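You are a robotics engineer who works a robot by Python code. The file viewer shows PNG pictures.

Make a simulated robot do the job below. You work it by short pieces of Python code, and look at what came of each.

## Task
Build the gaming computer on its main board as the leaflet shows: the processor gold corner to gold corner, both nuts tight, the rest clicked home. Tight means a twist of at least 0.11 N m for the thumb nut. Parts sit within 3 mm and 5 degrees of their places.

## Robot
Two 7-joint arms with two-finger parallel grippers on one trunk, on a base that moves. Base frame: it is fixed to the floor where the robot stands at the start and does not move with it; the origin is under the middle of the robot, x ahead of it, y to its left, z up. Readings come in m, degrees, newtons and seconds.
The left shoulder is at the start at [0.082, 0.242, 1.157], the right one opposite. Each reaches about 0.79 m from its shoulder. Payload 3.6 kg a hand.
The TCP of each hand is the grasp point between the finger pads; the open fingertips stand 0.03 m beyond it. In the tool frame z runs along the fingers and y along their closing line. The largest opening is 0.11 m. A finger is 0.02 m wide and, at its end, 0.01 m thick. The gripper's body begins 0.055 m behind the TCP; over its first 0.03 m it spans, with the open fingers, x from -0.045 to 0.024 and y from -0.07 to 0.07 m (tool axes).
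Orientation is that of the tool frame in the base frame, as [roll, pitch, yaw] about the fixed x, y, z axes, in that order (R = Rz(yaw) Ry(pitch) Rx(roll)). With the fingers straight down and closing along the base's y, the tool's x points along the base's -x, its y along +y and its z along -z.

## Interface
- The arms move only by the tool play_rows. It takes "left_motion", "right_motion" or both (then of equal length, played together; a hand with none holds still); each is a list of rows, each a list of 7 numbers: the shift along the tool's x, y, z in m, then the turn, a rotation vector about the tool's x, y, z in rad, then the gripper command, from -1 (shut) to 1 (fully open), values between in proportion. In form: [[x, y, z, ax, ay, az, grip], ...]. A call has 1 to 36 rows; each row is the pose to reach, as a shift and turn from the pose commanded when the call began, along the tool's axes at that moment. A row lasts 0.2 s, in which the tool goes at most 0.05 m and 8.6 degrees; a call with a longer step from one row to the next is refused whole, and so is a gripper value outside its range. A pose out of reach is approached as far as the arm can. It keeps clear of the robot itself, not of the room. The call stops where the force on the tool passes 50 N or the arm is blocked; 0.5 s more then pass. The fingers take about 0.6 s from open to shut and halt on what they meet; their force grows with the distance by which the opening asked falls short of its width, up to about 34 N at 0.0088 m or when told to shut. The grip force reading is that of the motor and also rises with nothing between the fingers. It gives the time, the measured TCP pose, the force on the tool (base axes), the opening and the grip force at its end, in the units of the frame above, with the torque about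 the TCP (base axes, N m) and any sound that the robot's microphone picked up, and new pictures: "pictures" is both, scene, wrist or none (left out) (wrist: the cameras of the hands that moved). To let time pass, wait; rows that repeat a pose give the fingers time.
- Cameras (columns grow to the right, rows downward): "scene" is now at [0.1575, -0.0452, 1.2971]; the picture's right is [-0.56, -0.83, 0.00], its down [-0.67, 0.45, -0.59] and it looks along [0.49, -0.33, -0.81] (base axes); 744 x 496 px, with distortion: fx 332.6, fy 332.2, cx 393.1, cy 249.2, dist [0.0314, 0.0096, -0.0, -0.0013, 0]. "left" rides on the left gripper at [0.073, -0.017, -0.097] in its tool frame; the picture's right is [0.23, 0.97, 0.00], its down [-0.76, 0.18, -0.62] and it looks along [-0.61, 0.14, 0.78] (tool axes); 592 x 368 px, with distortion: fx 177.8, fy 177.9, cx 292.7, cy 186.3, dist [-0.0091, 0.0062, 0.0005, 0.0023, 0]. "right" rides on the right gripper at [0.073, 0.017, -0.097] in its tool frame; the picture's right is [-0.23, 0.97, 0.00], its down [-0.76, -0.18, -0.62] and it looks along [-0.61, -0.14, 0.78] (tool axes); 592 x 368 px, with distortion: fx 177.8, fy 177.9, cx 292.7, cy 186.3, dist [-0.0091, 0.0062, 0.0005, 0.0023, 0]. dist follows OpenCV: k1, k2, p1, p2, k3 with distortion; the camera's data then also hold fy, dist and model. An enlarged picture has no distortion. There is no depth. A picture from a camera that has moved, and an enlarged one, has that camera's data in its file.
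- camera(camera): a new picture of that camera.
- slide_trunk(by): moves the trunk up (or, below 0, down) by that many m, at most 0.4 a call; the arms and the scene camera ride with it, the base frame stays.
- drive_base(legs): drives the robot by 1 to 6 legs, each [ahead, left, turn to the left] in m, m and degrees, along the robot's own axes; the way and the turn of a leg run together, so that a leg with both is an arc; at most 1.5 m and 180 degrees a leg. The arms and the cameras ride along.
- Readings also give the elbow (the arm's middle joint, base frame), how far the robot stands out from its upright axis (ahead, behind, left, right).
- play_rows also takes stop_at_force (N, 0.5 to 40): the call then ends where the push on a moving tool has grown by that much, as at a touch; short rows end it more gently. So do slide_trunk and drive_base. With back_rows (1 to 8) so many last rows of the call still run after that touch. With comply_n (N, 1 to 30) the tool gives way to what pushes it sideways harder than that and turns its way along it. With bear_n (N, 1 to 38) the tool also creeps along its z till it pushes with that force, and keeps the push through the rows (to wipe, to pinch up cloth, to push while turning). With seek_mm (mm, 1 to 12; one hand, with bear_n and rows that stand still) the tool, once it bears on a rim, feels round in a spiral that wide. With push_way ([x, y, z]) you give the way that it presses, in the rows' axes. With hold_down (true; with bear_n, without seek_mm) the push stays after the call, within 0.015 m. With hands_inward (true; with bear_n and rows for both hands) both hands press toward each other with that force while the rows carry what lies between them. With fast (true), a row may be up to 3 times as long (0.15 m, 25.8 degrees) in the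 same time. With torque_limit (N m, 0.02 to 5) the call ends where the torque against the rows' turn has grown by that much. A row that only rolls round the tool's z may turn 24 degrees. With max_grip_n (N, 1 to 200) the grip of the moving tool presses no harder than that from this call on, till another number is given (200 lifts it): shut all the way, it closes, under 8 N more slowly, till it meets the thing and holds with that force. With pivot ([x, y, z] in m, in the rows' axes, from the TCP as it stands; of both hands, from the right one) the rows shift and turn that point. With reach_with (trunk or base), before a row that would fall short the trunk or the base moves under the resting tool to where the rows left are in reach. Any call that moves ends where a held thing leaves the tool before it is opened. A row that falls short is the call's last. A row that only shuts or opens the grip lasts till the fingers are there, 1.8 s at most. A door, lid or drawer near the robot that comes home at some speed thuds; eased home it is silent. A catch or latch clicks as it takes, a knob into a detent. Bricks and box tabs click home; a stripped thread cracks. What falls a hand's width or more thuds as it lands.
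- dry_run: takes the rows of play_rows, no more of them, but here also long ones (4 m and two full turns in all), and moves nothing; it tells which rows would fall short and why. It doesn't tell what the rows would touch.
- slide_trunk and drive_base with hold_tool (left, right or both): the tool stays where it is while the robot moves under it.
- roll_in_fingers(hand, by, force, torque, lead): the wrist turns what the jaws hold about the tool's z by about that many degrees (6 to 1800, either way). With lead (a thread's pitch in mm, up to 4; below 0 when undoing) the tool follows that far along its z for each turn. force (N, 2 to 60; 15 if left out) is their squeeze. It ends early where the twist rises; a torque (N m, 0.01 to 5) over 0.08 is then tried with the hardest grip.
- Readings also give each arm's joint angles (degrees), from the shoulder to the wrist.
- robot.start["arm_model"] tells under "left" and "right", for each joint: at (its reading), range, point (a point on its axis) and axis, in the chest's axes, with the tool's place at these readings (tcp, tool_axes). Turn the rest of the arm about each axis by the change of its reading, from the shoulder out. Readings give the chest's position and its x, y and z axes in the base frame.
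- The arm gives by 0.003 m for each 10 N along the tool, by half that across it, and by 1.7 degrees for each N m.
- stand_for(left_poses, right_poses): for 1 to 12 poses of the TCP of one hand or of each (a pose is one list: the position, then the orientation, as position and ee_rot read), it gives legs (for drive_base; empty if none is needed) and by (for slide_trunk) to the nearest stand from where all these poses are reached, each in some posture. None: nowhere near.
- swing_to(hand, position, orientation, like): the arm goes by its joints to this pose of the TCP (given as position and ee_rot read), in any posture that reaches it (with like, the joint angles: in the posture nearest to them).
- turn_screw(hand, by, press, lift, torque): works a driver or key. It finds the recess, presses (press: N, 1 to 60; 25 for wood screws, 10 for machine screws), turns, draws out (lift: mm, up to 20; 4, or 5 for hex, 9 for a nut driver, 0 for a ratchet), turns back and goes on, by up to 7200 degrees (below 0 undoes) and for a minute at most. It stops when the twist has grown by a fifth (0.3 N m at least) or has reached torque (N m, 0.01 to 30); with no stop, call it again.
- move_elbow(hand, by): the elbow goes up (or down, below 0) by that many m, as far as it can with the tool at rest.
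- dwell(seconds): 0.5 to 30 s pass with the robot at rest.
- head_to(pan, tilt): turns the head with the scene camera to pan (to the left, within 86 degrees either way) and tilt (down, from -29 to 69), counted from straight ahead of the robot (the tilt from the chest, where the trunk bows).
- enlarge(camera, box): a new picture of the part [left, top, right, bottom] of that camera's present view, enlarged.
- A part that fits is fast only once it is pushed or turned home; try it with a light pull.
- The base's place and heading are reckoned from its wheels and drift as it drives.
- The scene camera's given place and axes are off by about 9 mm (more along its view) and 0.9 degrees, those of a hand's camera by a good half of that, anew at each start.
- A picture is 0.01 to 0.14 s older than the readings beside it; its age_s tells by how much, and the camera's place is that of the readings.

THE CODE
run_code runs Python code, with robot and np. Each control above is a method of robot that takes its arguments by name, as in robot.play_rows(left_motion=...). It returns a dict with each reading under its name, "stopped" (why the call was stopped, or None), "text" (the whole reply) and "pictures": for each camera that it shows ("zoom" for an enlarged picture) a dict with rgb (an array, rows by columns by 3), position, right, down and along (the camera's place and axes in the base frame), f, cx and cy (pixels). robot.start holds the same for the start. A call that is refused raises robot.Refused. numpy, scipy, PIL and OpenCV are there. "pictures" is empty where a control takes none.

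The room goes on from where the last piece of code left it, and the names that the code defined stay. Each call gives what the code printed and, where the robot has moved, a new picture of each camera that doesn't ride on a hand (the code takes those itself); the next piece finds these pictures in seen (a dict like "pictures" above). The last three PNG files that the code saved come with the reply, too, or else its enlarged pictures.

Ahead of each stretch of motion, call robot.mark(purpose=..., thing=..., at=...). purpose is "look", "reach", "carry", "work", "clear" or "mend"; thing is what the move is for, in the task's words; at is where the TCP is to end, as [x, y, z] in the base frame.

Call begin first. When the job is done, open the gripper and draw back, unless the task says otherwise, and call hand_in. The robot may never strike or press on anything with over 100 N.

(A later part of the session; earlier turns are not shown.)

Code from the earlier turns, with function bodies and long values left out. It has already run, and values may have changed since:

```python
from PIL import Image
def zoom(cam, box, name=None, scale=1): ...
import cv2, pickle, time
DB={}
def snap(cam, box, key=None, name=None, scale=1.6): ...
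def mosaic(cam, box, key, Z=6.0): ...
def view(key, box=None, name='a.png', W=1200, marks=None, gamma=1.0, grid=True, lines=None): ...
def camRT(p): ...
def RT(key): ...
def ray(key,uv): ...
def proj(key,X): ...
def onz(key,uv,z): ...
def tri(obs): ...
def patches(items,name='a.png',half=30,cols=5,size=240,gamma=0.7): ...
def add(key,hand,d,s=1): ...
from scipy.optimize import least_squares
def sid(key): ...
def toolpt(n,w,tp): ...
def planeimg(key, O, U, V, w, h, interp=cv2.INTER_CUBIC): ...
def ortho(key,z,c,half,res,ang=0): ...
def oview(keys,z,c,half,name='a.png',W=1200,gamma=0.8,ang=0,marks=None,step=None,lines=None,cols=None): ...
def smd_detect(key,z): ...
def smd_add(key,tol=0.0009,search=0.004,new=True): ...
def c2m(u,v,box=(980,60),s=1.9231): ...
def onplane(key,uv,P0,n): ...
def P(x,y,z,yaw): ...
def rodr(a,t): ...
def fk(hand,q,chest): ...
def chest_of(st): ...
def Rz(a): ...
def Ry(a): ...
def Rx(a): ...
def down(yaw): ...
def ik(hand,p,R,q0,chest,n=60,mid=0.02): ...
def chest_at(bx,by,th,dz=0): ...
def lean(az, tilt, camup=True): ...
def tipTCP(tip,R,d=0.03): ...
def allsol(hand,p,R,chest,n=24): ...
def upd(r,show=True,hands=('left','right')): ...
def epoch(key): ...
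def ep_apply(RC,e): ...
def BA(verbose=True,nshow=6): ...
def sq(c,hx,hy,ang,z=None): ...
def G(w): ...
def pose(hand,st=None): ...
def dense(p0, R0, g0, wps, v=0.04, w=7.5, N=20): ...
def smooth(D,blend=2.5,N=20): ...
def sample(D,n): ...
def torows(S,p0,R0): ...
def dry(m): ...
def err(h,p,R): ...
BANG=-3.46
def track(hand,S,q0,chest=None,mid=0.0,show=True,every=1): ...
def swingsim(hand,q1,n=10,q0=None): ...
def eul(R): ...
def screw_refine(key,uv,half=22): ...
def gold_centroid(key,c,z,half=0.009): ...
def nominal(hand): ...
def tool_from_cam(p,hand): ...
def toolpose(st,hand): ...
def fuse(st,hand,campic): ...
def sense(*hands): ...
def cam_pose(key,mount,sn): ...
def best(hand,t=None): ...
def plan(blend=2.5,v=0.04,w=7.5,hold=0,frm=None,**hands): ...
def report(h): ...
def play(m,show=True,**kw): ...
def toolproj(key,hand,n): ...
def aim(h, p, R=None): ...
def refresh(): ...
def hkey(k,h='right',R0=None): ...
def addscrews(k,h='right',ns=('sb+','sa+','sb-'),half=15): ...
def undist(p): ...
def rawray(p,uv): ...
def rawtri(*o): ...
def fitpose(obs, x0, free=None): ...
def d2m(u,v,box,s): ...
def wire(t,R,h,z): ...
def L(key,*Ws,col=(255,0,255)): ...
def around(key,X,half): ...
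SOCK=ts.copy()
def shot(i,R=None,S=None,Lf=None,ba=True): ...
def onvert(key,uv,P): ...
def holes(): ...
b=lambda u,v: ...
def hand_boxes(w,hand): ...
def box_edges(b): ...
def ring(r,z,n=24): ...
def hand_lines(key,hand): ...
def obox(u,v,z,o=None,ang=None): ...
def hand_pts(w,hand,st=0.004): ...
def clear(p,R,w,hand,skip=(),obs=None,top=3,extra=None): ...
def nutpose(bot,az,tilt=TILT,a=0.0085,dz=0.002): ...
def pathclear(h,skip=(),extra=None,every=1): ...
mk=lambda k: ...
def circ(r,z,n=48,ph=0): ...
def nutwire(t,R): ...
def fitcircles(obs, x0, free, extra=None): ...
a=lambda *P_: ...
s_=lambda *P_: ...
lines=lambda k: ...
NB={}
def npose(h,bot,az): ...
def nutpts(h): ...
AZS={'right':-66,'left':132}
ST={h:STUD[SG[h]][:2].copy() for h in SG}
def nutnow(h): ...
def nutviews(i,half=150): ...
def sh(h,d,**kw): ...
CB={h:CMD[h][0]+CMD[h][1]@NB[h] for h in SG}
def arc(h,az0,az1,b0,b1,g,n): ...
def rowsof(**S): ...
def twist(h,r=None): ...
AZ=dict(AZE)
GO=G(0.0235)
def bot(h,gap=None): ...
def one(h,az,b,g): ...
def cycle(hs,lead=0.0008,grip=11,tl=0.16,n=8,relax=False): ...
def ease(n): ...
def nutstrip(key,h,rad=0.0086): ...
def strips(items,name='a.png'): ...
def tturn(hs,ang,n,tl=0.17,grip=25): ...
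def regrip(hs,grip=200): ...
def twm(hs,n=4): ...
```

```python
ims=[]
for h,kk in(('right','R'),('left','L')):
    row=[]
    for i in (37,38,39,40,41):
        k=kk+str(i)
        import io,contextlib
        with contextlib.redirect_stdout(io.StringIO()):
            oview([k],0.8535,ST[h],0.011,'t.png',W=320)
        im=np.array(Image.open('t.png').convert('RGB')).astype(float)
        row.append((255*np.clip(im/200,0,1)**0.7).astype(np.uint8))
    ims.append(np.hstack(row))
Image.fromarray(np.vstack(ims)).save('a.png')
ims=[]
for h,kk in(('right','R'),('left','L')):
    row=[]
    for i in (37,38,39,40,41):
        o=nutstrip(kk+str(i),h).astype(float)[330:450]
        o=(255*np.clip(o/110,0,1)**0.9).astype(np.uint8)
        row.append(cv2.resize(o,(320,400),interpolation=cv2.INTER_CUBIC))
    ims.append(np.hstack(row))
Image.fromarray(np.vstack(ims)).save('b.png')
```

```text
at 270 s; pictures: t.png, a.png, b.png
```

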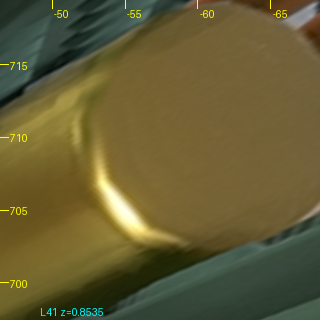

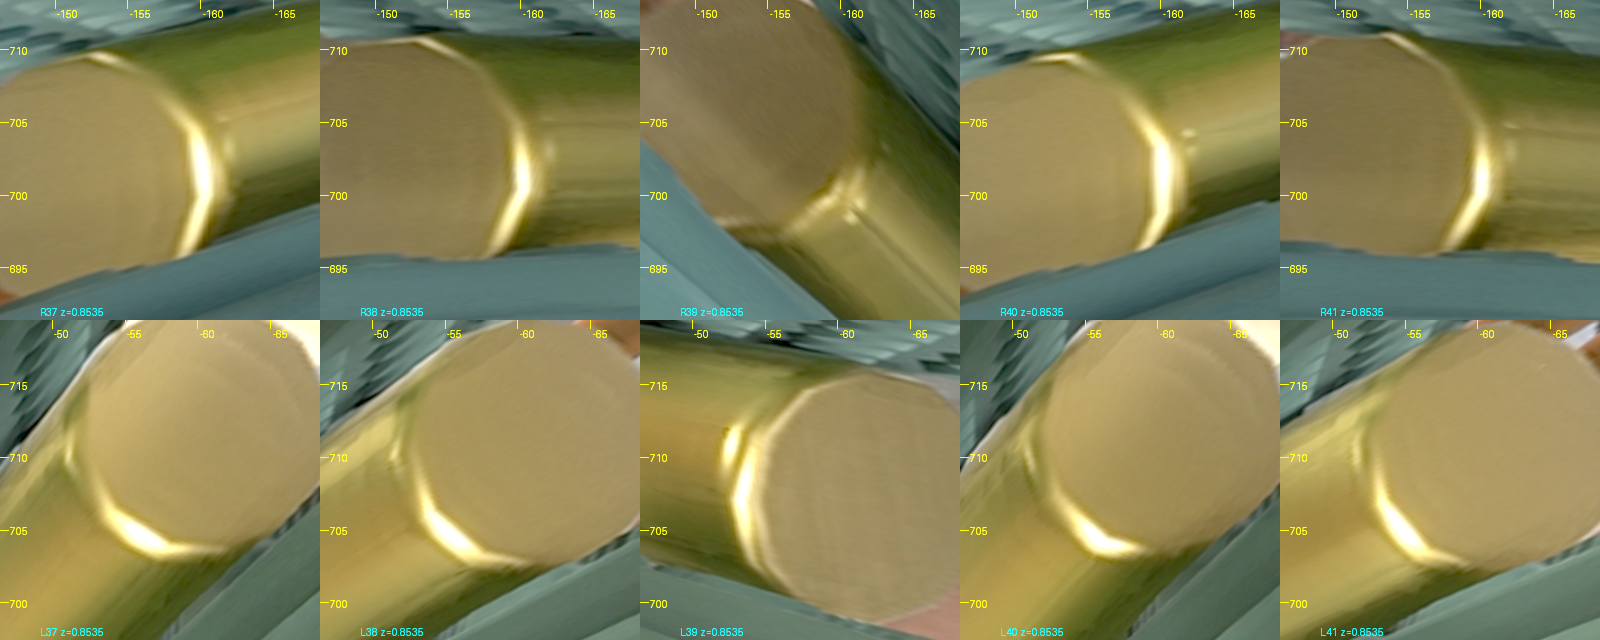

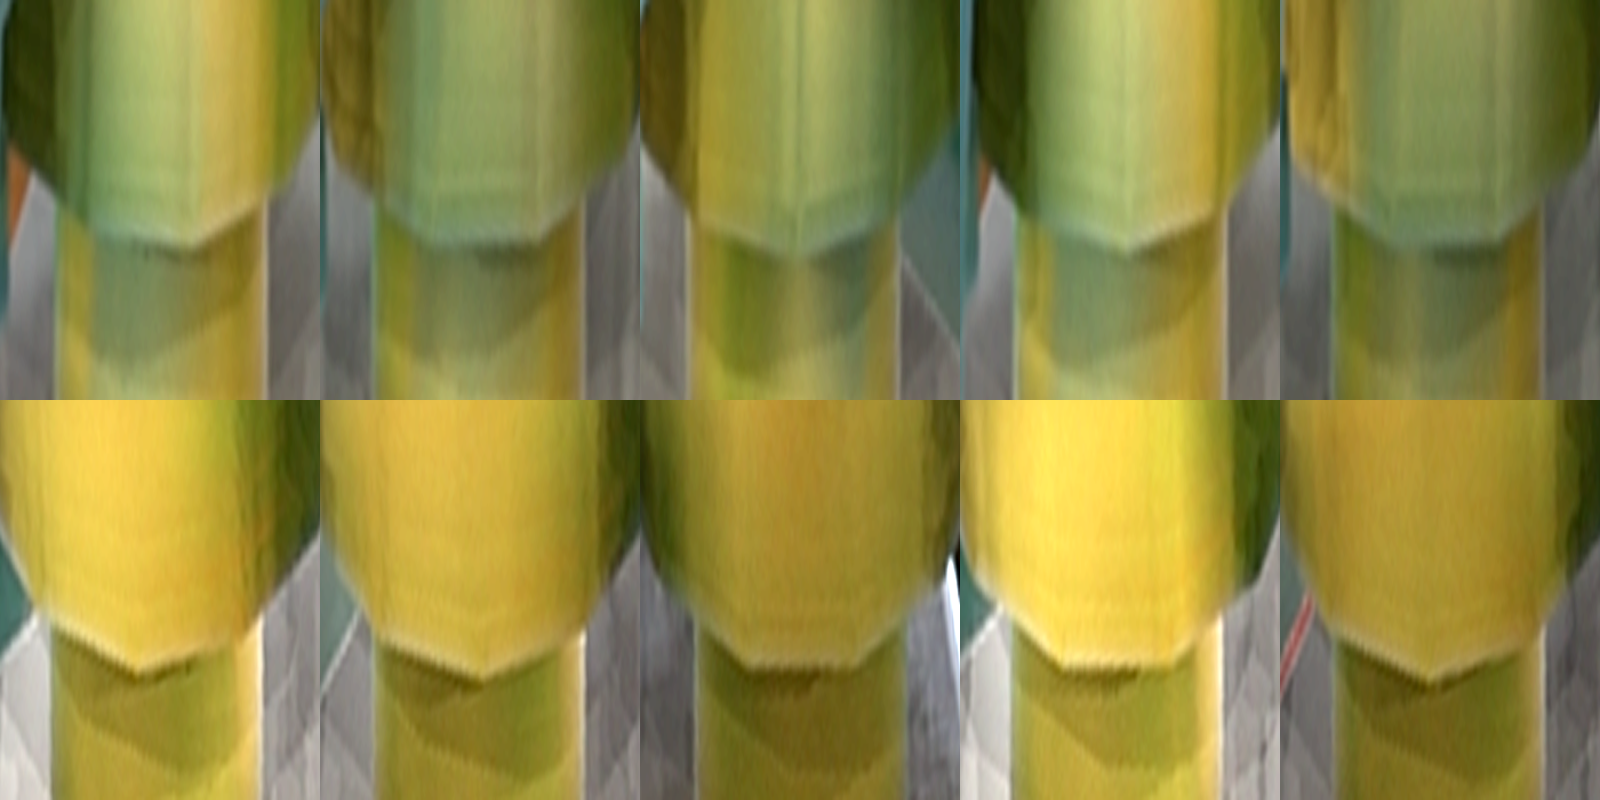

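```python
r=tturn(['right'],20,6,tl=0.12,grip=200)
twm(['right'],4)
shot(42,R=[120,0,480,215])
def cstrip(items,name='b.png'):
    row=[]
    for k,h in items:
        o=nutstrip(k,h).astype(float)[330:450]
        o=(255*np.clip(o/110,0,1)**0.9).astype(np.uint8)
        row.append(cv2.resize(o,(320,400),interpolation=cv2.INTER_CUBIC))
    Image.fromarray(np.hstack(row)).save(name)
cstrip([('R40','right'),('R41','right'),('R42','right')])
```

```text
t 271.1 None []
   right AZ -106 [-179.4, 35.6, -105.7] F [2.6, 1.5, 2.3] T [0.05, -0.09, 0.05] tw 0.088 0.0156 34.2
right Tz [-0.02  0.04  0.06  0.02] lever [0.056 0.057 0.058 0.051] twist mean 0.080
R42 found 55 matched 53 shift mm [-0.24 -0.76]
at 273 s; pictures: scene, b.png
```

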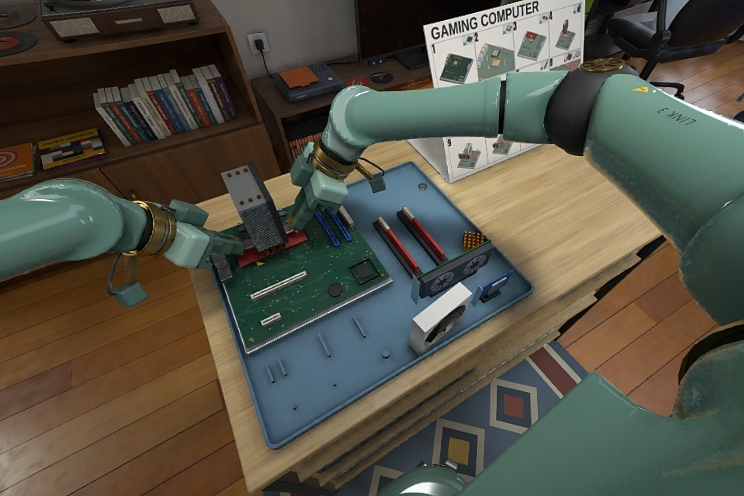

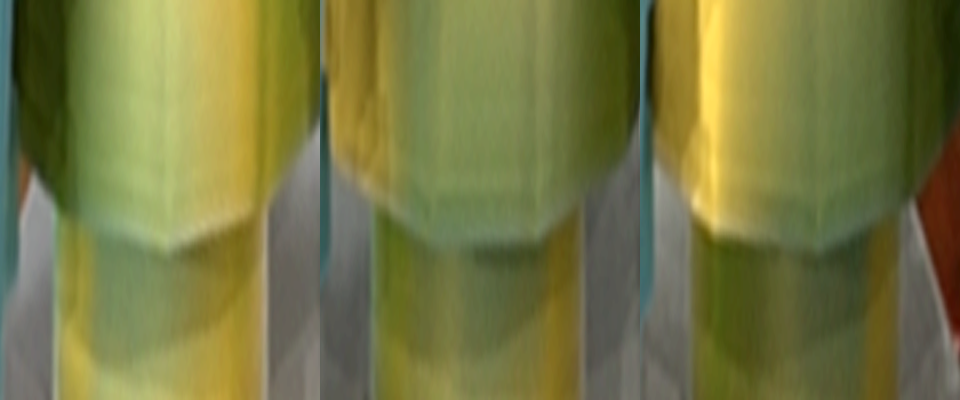

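```python
for i in range(3):
    r=tturn(['right'],1.5,4,tl=0.2,grip=200)
twm(['right'],4)
```

```text
t 274.0 None []
   right AZ -107.5 [-179.6, 35.4, -107.2] F [-0.3, 0.6, 3.9] T [0.02, -0.15, 0.13] tw 0.121 0.0155 34.0
t 275.1 None []
   right AZ -109.0 [-179.8, 35.1, -108.6] F [-1.0, 0.3, 0.0] T [-0.03, 0.01, 0.13] tw 0.111 0.0157 33.8
t 276.1 None []
   right AZ -110.5 [-179.6, 35.0, -110.3] F [-1.1, 2.5, 0.7] T [0.02, -0.02, 0.09] tw 0.055 0.0162 34.1
right Tz [0.11 0.07 0.06 0.04] lever [-0.025 -0.033 -0.024 -0.035] twist mean 0.041
at 278 s; pictures: scene
```

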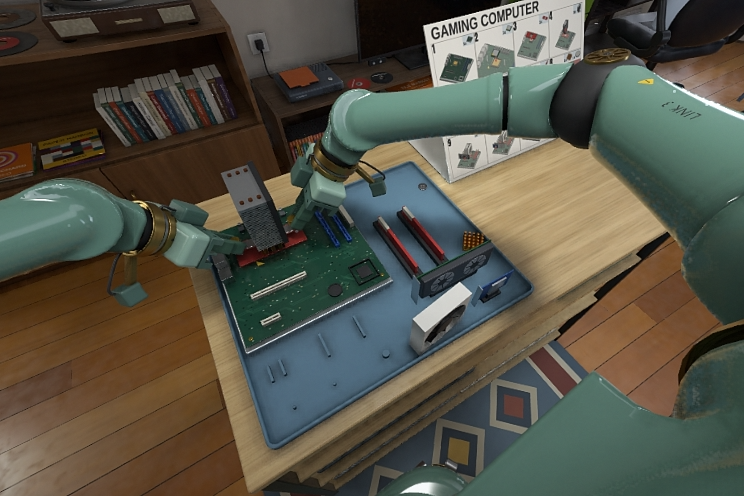

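```python
r=tturn(['right'],5,4,tl=0.2,grip=200)
r=tturn(['right'],3,4,tl=0.15,grip=200)
twm(['right'],4)
shot(43,R=[120,0,480,215]); cstrip([('R41','right'),('R42','right'),('R43','right')])
```

```text
t 279.2 None []
   right AZ -115.5 [-179.7, 35.1, -115.3] F [-2.0, 0.9, 0.8] T [-0.02, -0.03, 0.19] tw 0.150 0.0165 33.9
t 280.2 None []
   right AZ -118.5 [-179.7, 35.2, -118.0] F [-0.9, 1.0, 0.8] T [0.0, -0.02, 0.21] tw 0.186 0.0165 34.0
right Tz [0.13 0.11 0.15 0.15] lever [-0.027 -0.026 -0.035 -0.033] twist mean 0.105
R43 found 54 matched 51 shift mm [-0.15 -0.47]
at 282 s; pictures: scene, b.png
```

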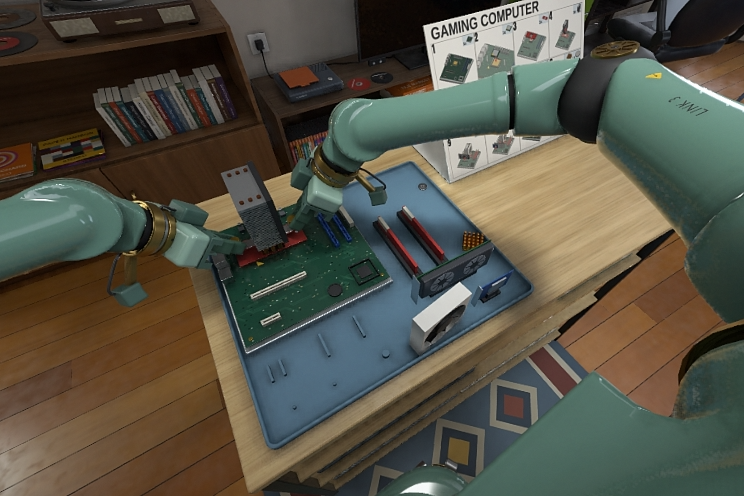

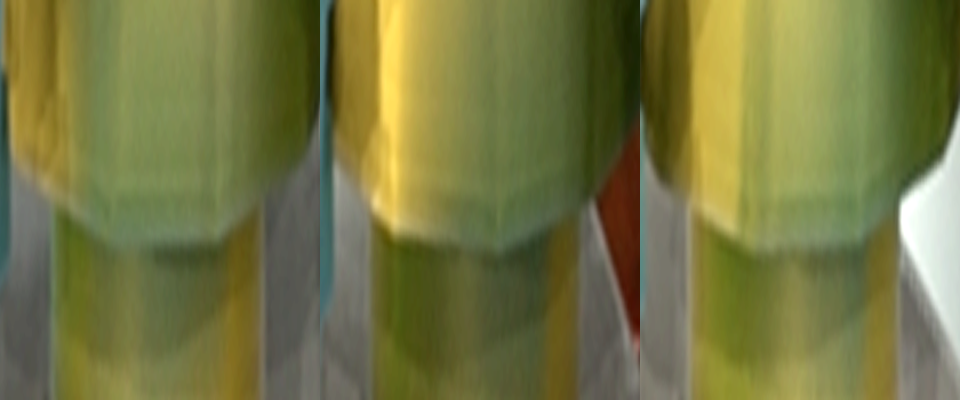

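```python
def sees(X,keys=None):
    for k in (keys or DB):
        if k.endswith('@'): continue
        try:
            uv=proj(k,np.array([X]))[0]; 
        except Exception as e: continue
        C,d=ray(k,uv); im=DB[k].get('img',DB[k].get('rgb')); 
        if im is None: continue
        dist=np.linalg.norm(np.array(X)-C)
        if d@(np.array(X)-C)>0 and 0<uv[0]<im.shape[1] and 0<uv[1]<im.shape[0]:
            uv2=proj(k,np.array([np.array(X)+np.cross(d,[0,0,1])/np.linalg.norm(np.cross(d,[0,0,1]))*0.001]))[0]
            print(k,'cam',np.round(C,3),'dist %.2f'%dist,'px/mm %.1f'%np.linalg.norm(uv2-uv),np.round(uv),im.shape[:2])
sees([0.414,-0.26,0.85])
```

```text
L0a cam [ 0.283 -0.063  1.218] dist 0.44 px/mm 2.0 [134.  75.] (373, 592)
R0a cam [ 0.214 -0.363  1.235] dist 0.45 px/mm 1.3 [256. 112.] (373, 592)
S0a cam [ 0.174 -0.041  1.293] dist 0.55 px/mm 1.3 [493. 257.] (500, 744)
S0 cam [ 0.174 -0.041  1.293] dist 0.55 px/mm 3.7 [1391. 1005.] (1733, 1994)
L0 cam [ 0.283 -0.063  1.218] dist 0.44 px/mm 3.9 [593. 330.] (1035, 1540)
R0 cam [ 0.214 -0.363  1.235] dist 0.45 px/mm 2.8 [541. 278.] (819, 1285)
R0f cam [ 0.214 -0.363  1.235] dist 0.45 px/mm 2.8 [1299.  131.] (976, 2043)
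S0t cam [ 0.174 -0.041  1.293] dist 0.55 px/mm 1.2 [452.  14.] (494, 960)
R0t cam [ 0.214 -0.363  1.235] dist 0.45 px/mm 0.7 [380. 209.] (373, 592)
L0t cam [ 0.283 -0.063  1.218] dist 0.44 px/mm 1.1 [194. 170.] (373, 592)
S1 cam [ 0.281 -0.08   1.293] dist 0.50 px/mm 4.2 [1465. 1167.] (1998, 2083)
L1 cam [ 0.39  -0.103  1.22 ] dist 0.40 px/mm 5.0 [747. 240.] (1208, 2406)
R1 cam [ 0.321 -0.402  1.238] dist 0.42 px/mm 3.9 [816. 278.] (1061, 1669)
S2 cam [ 0.281 -0.08   1.292] dist 0.50 px/mm 4.2 [1466. 1810.] (2111, 2084)
L2 cam [ 0.389 -0.102  1.223] dist 0.41 px/mm 4.9 [1157.  241.] (1389, 2814)
L5 cam [0.477 0.213 0.993] dist 0.50 px/mm 2.6 [158. 849.] (1093, 1504)
S18 cam [ 0.28  -0.08   1.294] dist 0.50 px/mm 4.2 [1435. 1520.] (1792, 1489)
L23 cam [0.466 0.093 0.883] dist 0.36 px/mm 3.1 [ 621. 1006.] (1034, 1265)
L28 cam [0.737 0.063 0.912] dist 0.46 px/mm 3.4 [ 284. 1174.] (1299, 2166)
L29 cam [0.737 0.063 0.913] dist 0.46 px/mm 3.4 [ 283. 1177.] (1299, 2166)
L31 cam [0.736 0.064 0.911] dist 0.46 px/mm 3.5 [ 273. 1176.] (1299, 2166)
L32 cam [0.738 0.063 0.911] dist 0.46 px/mm 3.4 [ 290. 1176.] (1299, 2166)
L33 cam [0.737 0.064 0.91 ] dist 0.46 px/mm 3.5 [ 278. 1183.] (1299, 2166)
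L34 cam [0.738 0.063 0.909] dist 0.46 px/mm 3.4 [ 282. 1181.] (1299, 2166)
L35 cam [0.738 0.065 0.908] dist 0.46 px/mm 3.4 [ 289. 1175.] (1299, 2166)
L36 cam [0.737 0.066 0.908] dist 0.46 px/mm 3.4 [ 277. 1185.] (1299, 2166)
L39 cam [0.737 0.064 0.908] dist 0.46 px/mm 3.5 [ 272. 1181.] (1299, 2166)
at 282 s; pictures: none, as the robot has not moved
```

```python
shot(44,S=[210,150,550,380],Lf=[120,0,480,215])
view('S44',around('S44',[0.42,-0.29,0.84],420),'a.png',gamma=0.8)
view('L39',around('L39',[0.414,-0.26,0.84],260),'b.png',gamma=0.6,W=900)
view('R1',around('R1',[0.414,-0.26,0.84],300),'c.png',gamma=0.7,W=900)
```

```text
S44 found 70 matched 70 shift mm [0.38 0.15]
L44 found 23 matched 23 shift mm [0.43 1.46]
a.png box [1025, 508, 1865, 1348] scale 1.1905
b.png box [21, 893, 541, 1413] scale 1.7308
c.png box [505, -27, 1105, 572] scale 1.5000
at 282 s; pictures: a.png, b.png, c.png
```

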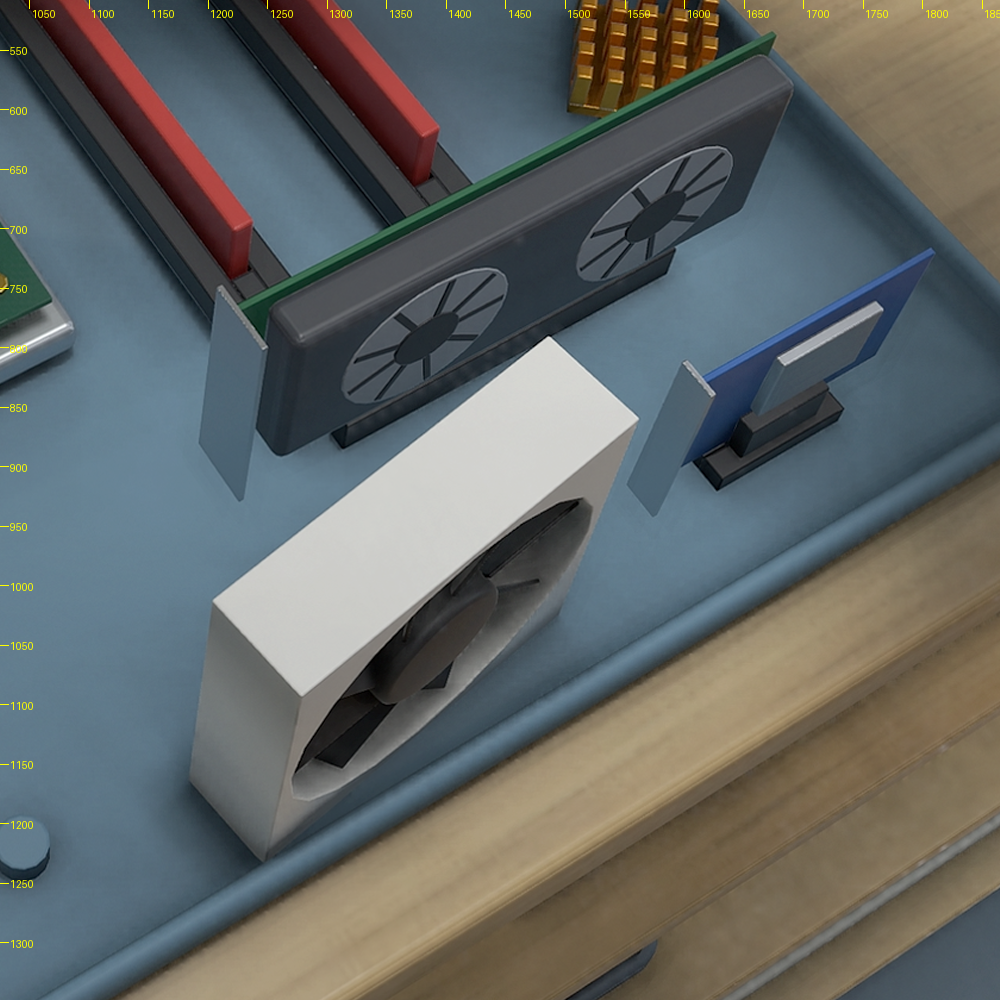

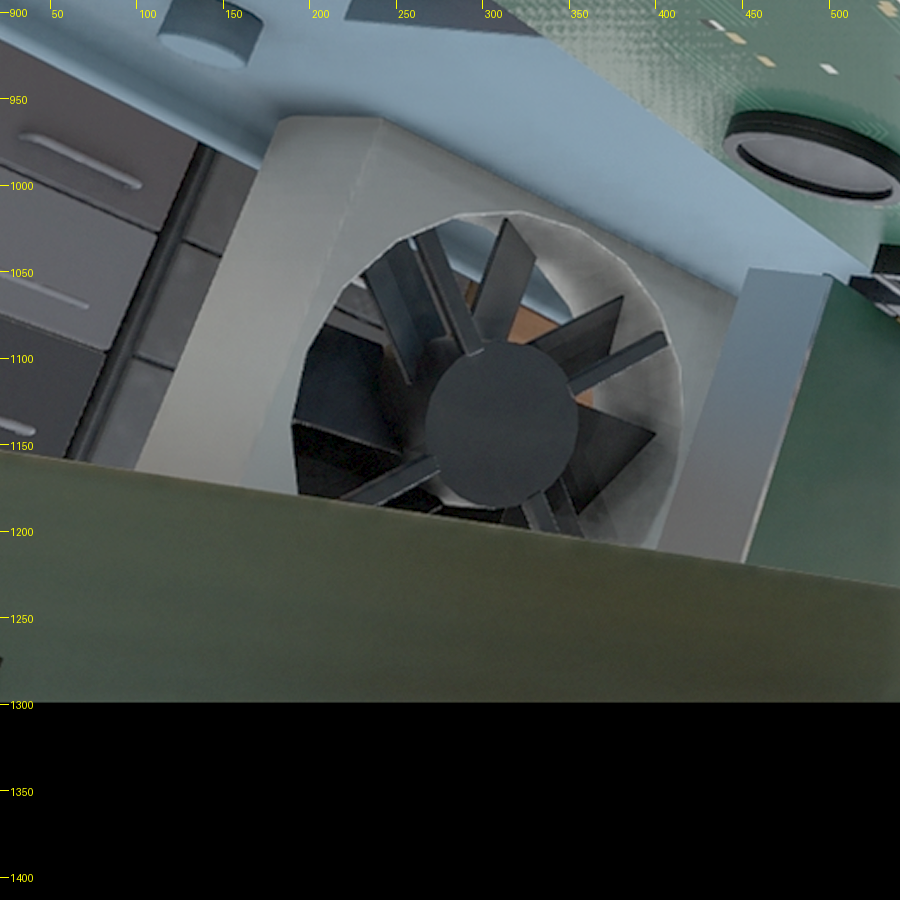

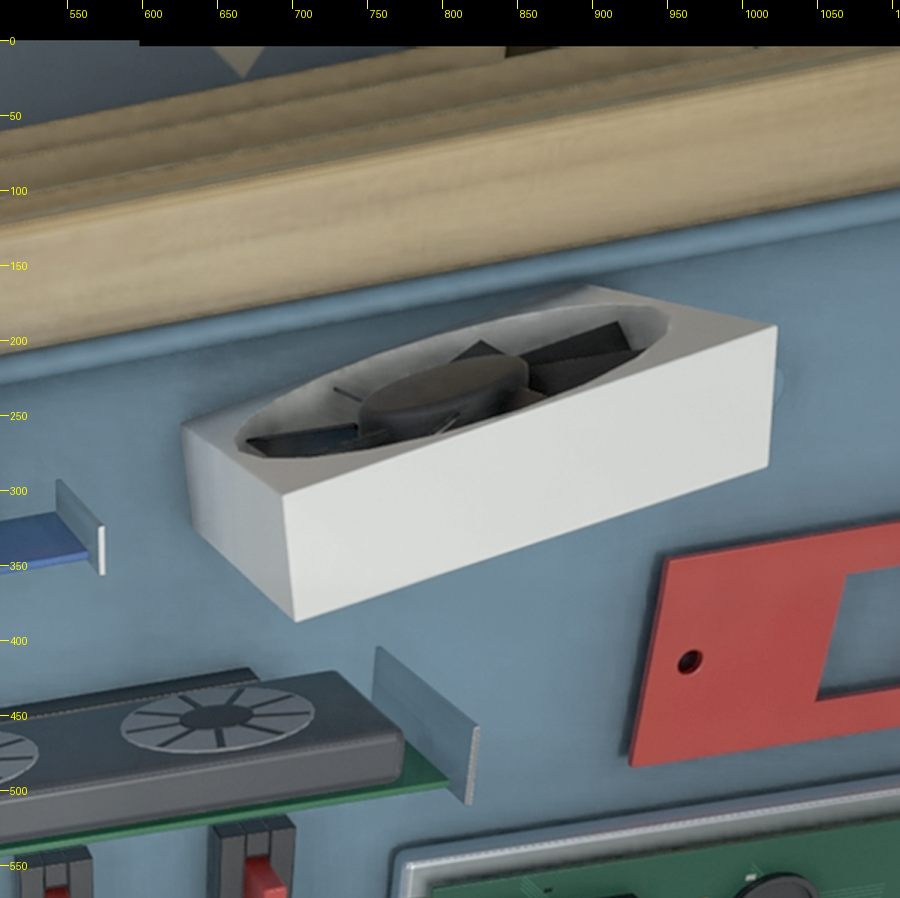

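```python
def fitbox(obs,x0,model,free=None,verbose=True):
    # x = params; model(x,tag)->3D point
    x0=np.array(x0,float); free=list(range(len(x0))) if free is None else free
    def f(y):
        x=x0.copy(); x[free]=y
        return np.concatenate([proj(k,model(x,t))-uv for k,t,uv in obs])
    s=least_squares(f,x0[free],x_scale=1e-3); x=x0.copy(); x[free]=s.x
    if verbose: print('res px',np.round(s.fun,1))
    return x
def boxm(x,t): # x: cx,cy,z0,ang(deg*1e-3),dx,dy,dz
    return np.r_[x[0],x[1],x[2]]+Rz(x[3]*1e3)@np.array([t[0]*x[4]/2,t[1]*x[5]/2,t[2]*x[6]])
bS=([1025,508],1.1905); bR=([505,-27],1.5); bL=([21,893],1.7308)
ob=[('S44',(1,1,1),d2m(213,602,*bS)),('S44',(-1,1,1),d2m(302,696,*bS)),('S44',(-1,-1,1),d2m(638,418,*bS)),('S44',(1,-1,1),d2m(548,337,*bS)),('S44',(1,1,0),d2m(190,780,*bS)),('S44',(-1,1,0),d2m(264,862,*bS)),
('R1',(-1,-1,1),d2m(283,496,*bR)),('R1',(-1,1,1),d2m(777,326,*bR)),('R1',(1,1,1),d2m(768,466,*bR)),('R1',(1,-1,1),d2m(296,622,*bR)),('R1',(-1,-1,0),d2m(181,425,*bR)),('R1',(-1,1,0),d2m(588,286,*bR)),('R1',(1,-1,0),d2m(193,527,*bR)),
('L39',(1,1,0),d2m(382,118,*bL)),('L39',(-1,1,0),d2m(280,117,*bL))]
FANX=fitbox(ob,[0.414,-0.26,0.7885,0.0056,0.025,0.092,0.092],boxm); print(np.round(FANX*1e3,2))
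def boxw(c,ang,dx,dy,z0,z1):
    a=sq(np.r_[c[:2],z0],dx/2,dy/2,ang); b=sq(np.r_[c[:2],z1],dx/2,dy/2,ang)
    return [a,b]+[np.array([a[i],b[i]]) for i in range(4)]
sees([0.704,-0.135,0.90],[k for k in DB if k[1:].isdigit() and int(k[1:])>=18])
```

```text
res px [-0.2  0.2 -1.6  0.7  0.4  0.9  1.5  0.6 -0.9 -0.5 -0.6  1.9  0.4  1.3  0.9  1.4  0.5  0.3 -0.2 -0.2  0.3 -0.1 -7.2 -1.4  1.3  1.7 -1.5  1.7 -0.1  1. ]
[ 413.98 -259.3   788.94    5.53   24.23   91.66   90.62]
R18 cam [ 0.787 -0.38   1.058] dist 0.30 px/mm 6.0 [ 130. 1093.] (1276, 2402)
S18 cam [ 0.28  -0.08   1.294] dist 0.58 px/mm 3.8 [426. 859.] (1792, 1489)
R20 cam [ 0.683 -0.181  1.058] dist 0.17 px/mm 7.0 [1113.  711.] (1390, 2404)
S20 cam [ 0.28  -0.08   1.294] dist 0.58 px/mm 3.8 [426. 563.] (1495, 1188)
L20 cam [0.476 0.212 0.997] dist 0.43 px/mm 2.7 [422. 573.] (758, 780)
R21 cam [ 0.686 -0.179  1.052] dist 0.16 px/mm 7.2 [1127.  706.] (1390, 2404)
R22 cam [ 0.683 -0.179  1.041] dist 0.15 px/mm 7.6 [1112.  738.] (1390, 2404)
S22 cam [ 0.28  -0.08   1.294] dist 0.58 px/mm 3.8 [425. 563.] (1495, 1188)
L22 cam [0.476 0.212 0.997] dist 0.43 px/mm 2.7 [423. 573.] (758, 780)
S23 cam [ 0.28  -0.08   1.294] dist 0.58 px/mm 3.8 [483. 564.] (1969, 1365)
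S24 cam [ 0.28  -0.079  1.294] dist 0.58 px/mm 3.8 [483. 564.] (1969, 1365)
S25 cam [ 0.28  -0.08   1.294] dist 0.58 px/mm 3.8 [454. 266.] (1198, 1217)
L25 cam [0.618 0.027 0.918] dist 0.18 px/mm 6.9 [ 569. 1285.] (1299, 2166)
S26 cam [ 0.281 -0.08   1.294] dist 0.58 px/mm 3.8 [455. 266.] (1198, 1217)
S28 cam [ 0.279 -0.079  1.294] dist 0.58 px/mm 3.8 [455. 266.] (1198, 1217)
S31 cam [ 0.281 -0.08   1.293] dist 0.58 px/mm 3.8 [456. 266.] (1198, 1217)
S44 cam [ 0.28  -0.08   1.295] dist 0.58 px/mm 3.8 [368. 328.] (1378, 2024)
at 282 s; pictures: none, as the robot has not moved
```

```python
shot(45,R=[60,0,540,368])
view('R45',None,'a.png',gamma=0.7,W=1400)
view('S44',around('S44',[0.704,-0.12,0.90],260),'b.png',gamma=0.7,W=1000)
print(ray('R45',[100,100])[0])
C0=[k for k in ('R18','R19','R12','R5','R6','R3') ]
view('R19',None,'c.png',gamma=0.7,W=1400)
```

```text
R45 found 60 matched 57 shift mm [0.   0.01]
a.png box [0, 0, 2875, 2218] scale 0.4509
b.png box [55, 90, 575, 610] scale 1.9231
[ 0.6217 -0.27    0.9073]
c.png box [0, 0, 2404, 1390] scale 0.5824
at 282 s; pictures: a.png, b.png, c.png
```

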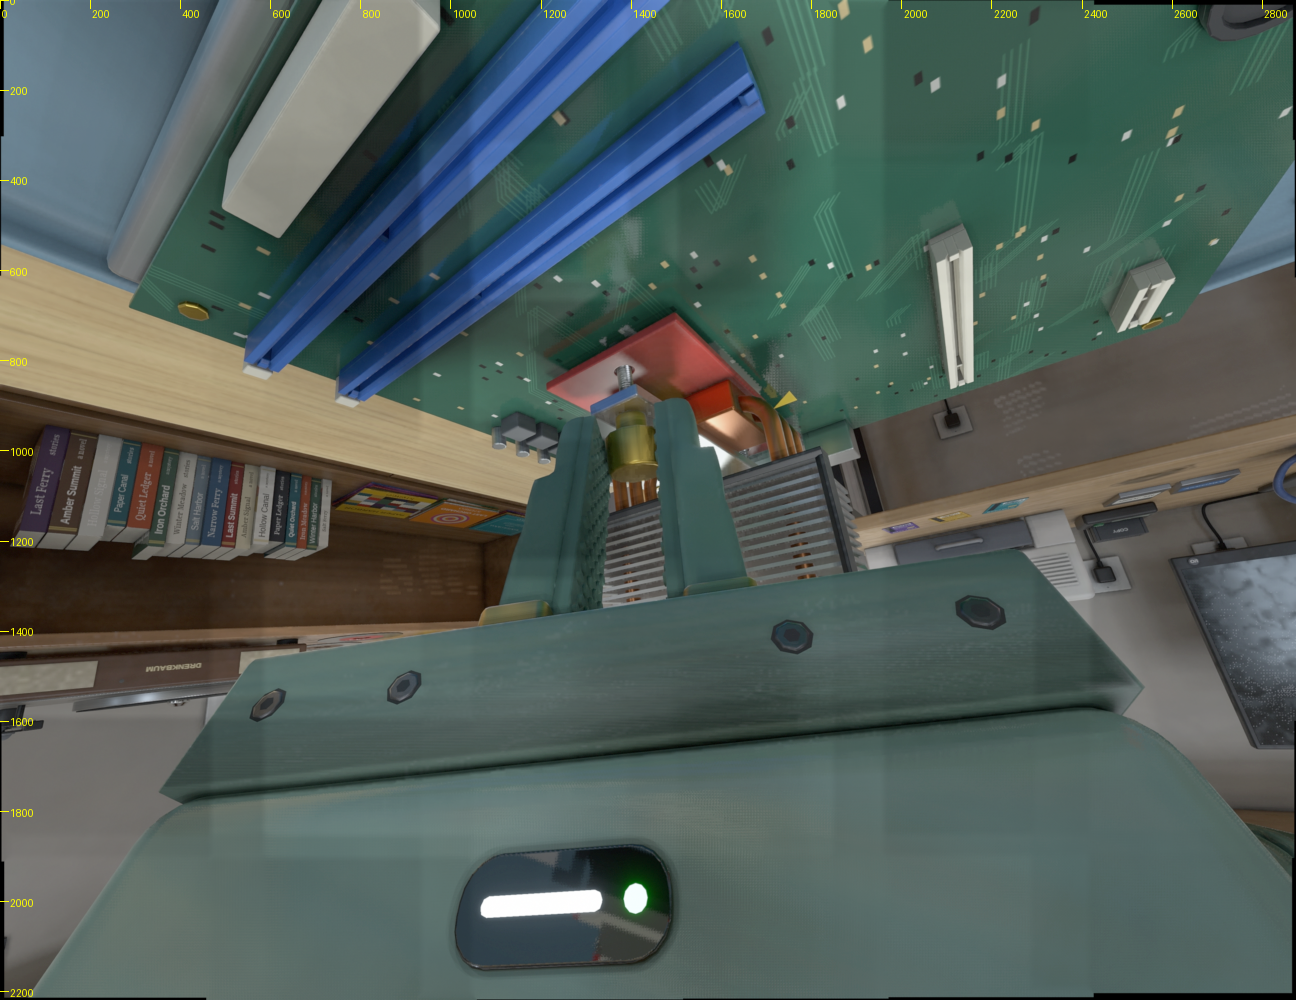

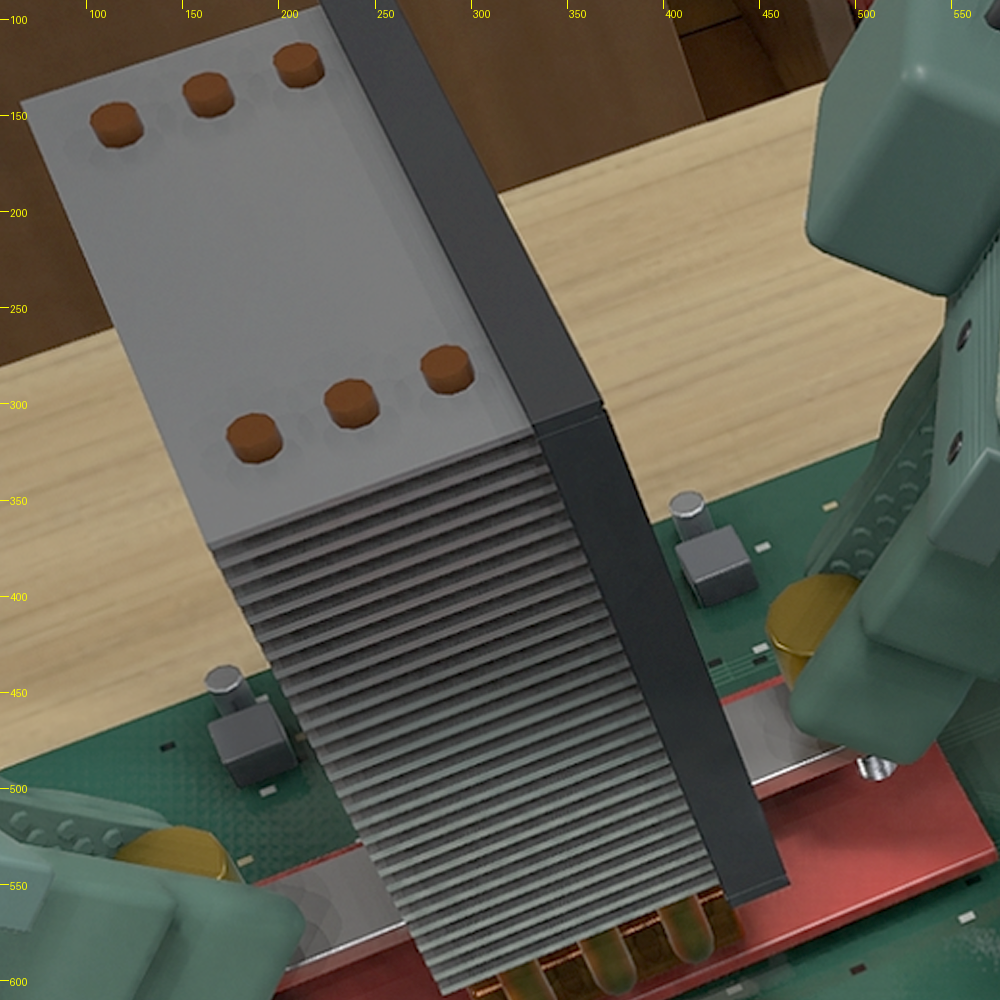

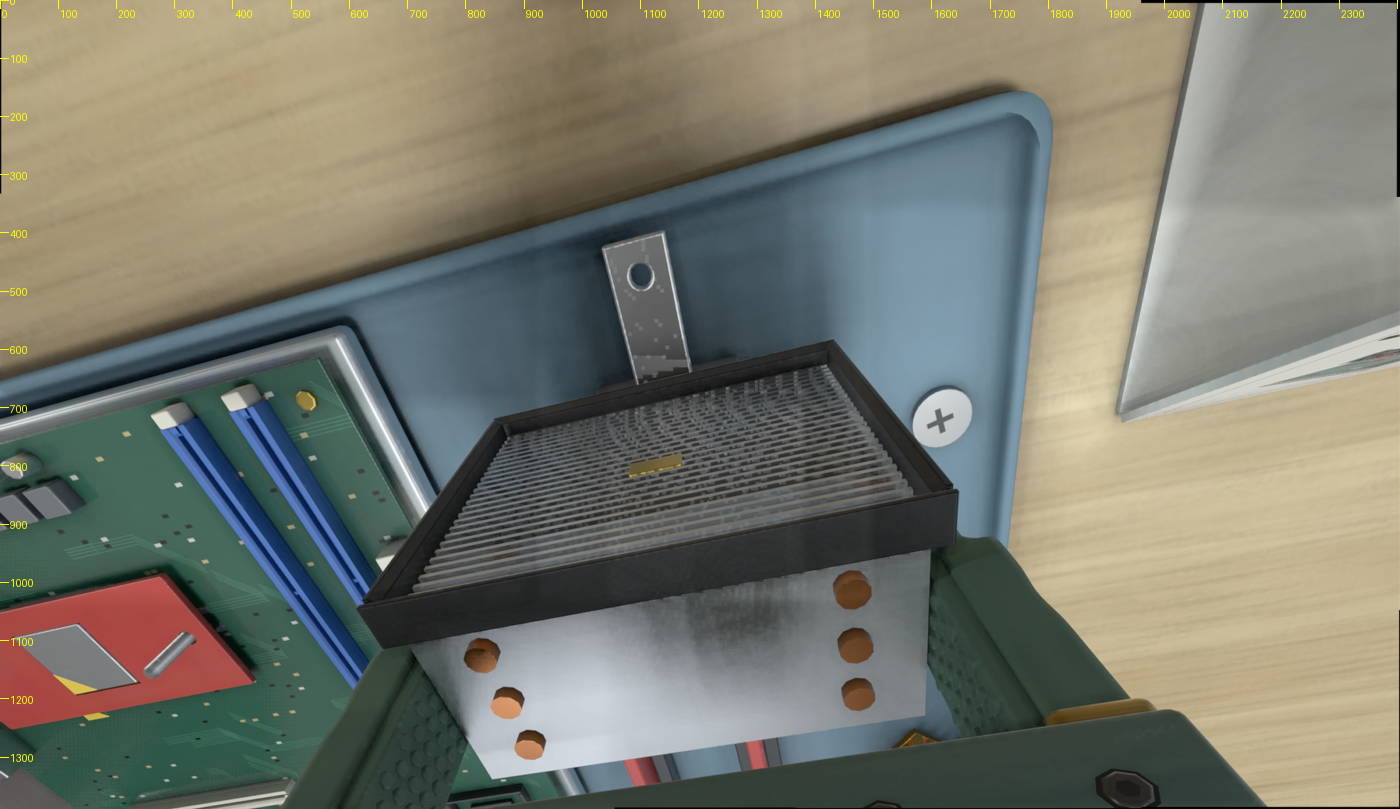

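```python
def B(u,v,z): return np.r_[SOCK[:2],0]+Rz(BANG)@np.array([u,v,z])
def toB(X): return Rz(-BANG)@(np.asarray(X)-np.r_[SOCK[:2],0])
view('R22',around('R22',B(-0.049,-0.029,0.9545),110),'a.png',gamma=0.55,W=700)
view('R22',around('R22',B(0.049,-0.029,0.9545),110),'b.png',gamma=0.55,W=700)
view('R22',around('R22',B(0,-0.029,0.856),330),'c.png',gamma=0.55,W=1400)
```

```text
a.png box [1533, 704, 1753, 924] scale 3.1818
b.png box [488, 916, 708, 1136] scale 3.1818
c.png box [793, 308, 1453, 968] scale 1.5152
at 282 s; pictures: a.png, b.png, c.png
```

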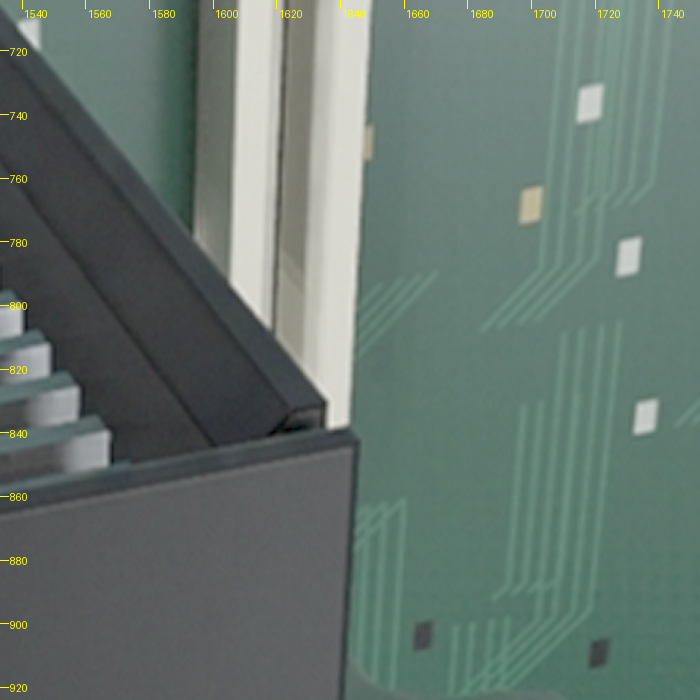

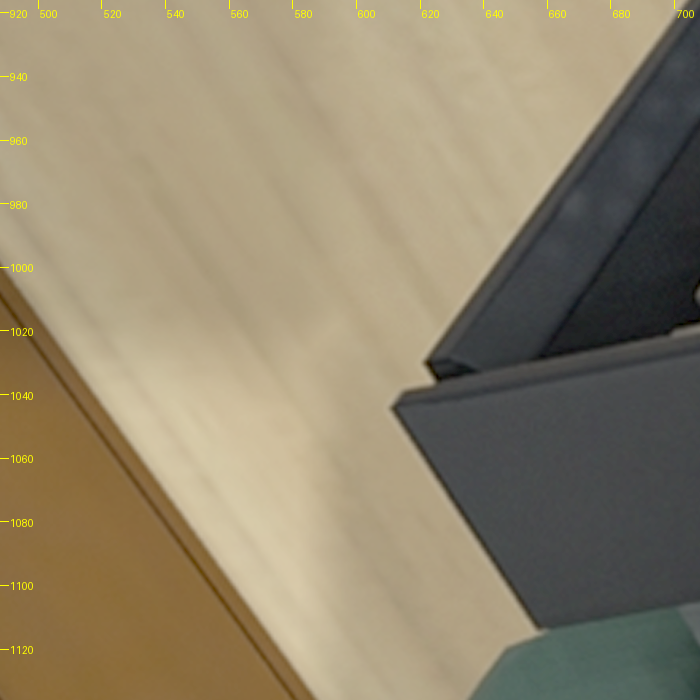

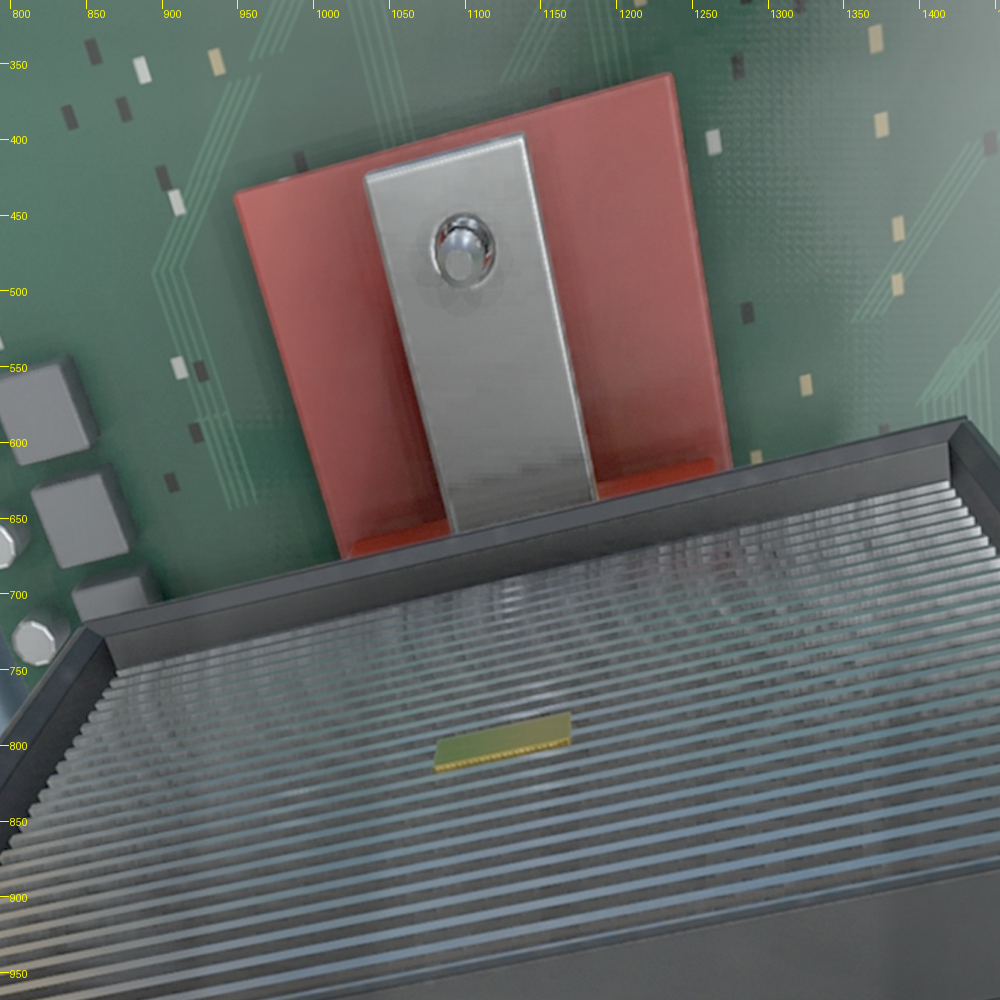

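```python
view('R45',around('R45',B(-0.049,-0.029,0.856),130),'a.png',gamma=0.55,W=900)
view('R40',around('R40',B(0.049,-0.029,0.856),200),'b.png',gamma=0.55,W=900)
view('S44',[150,0,560,620],'c.png',gamma=0.55,W=900)
```

```text
a.png box [1679, 844, 1939, 1104] scale 3.4615
b.png box [482, 902, 882, 1302] scale 2.2500
c.png box [150, 0, 560, 620] scale 1.6129
at 282 s; pictures: a.png, b.png, c.png
```

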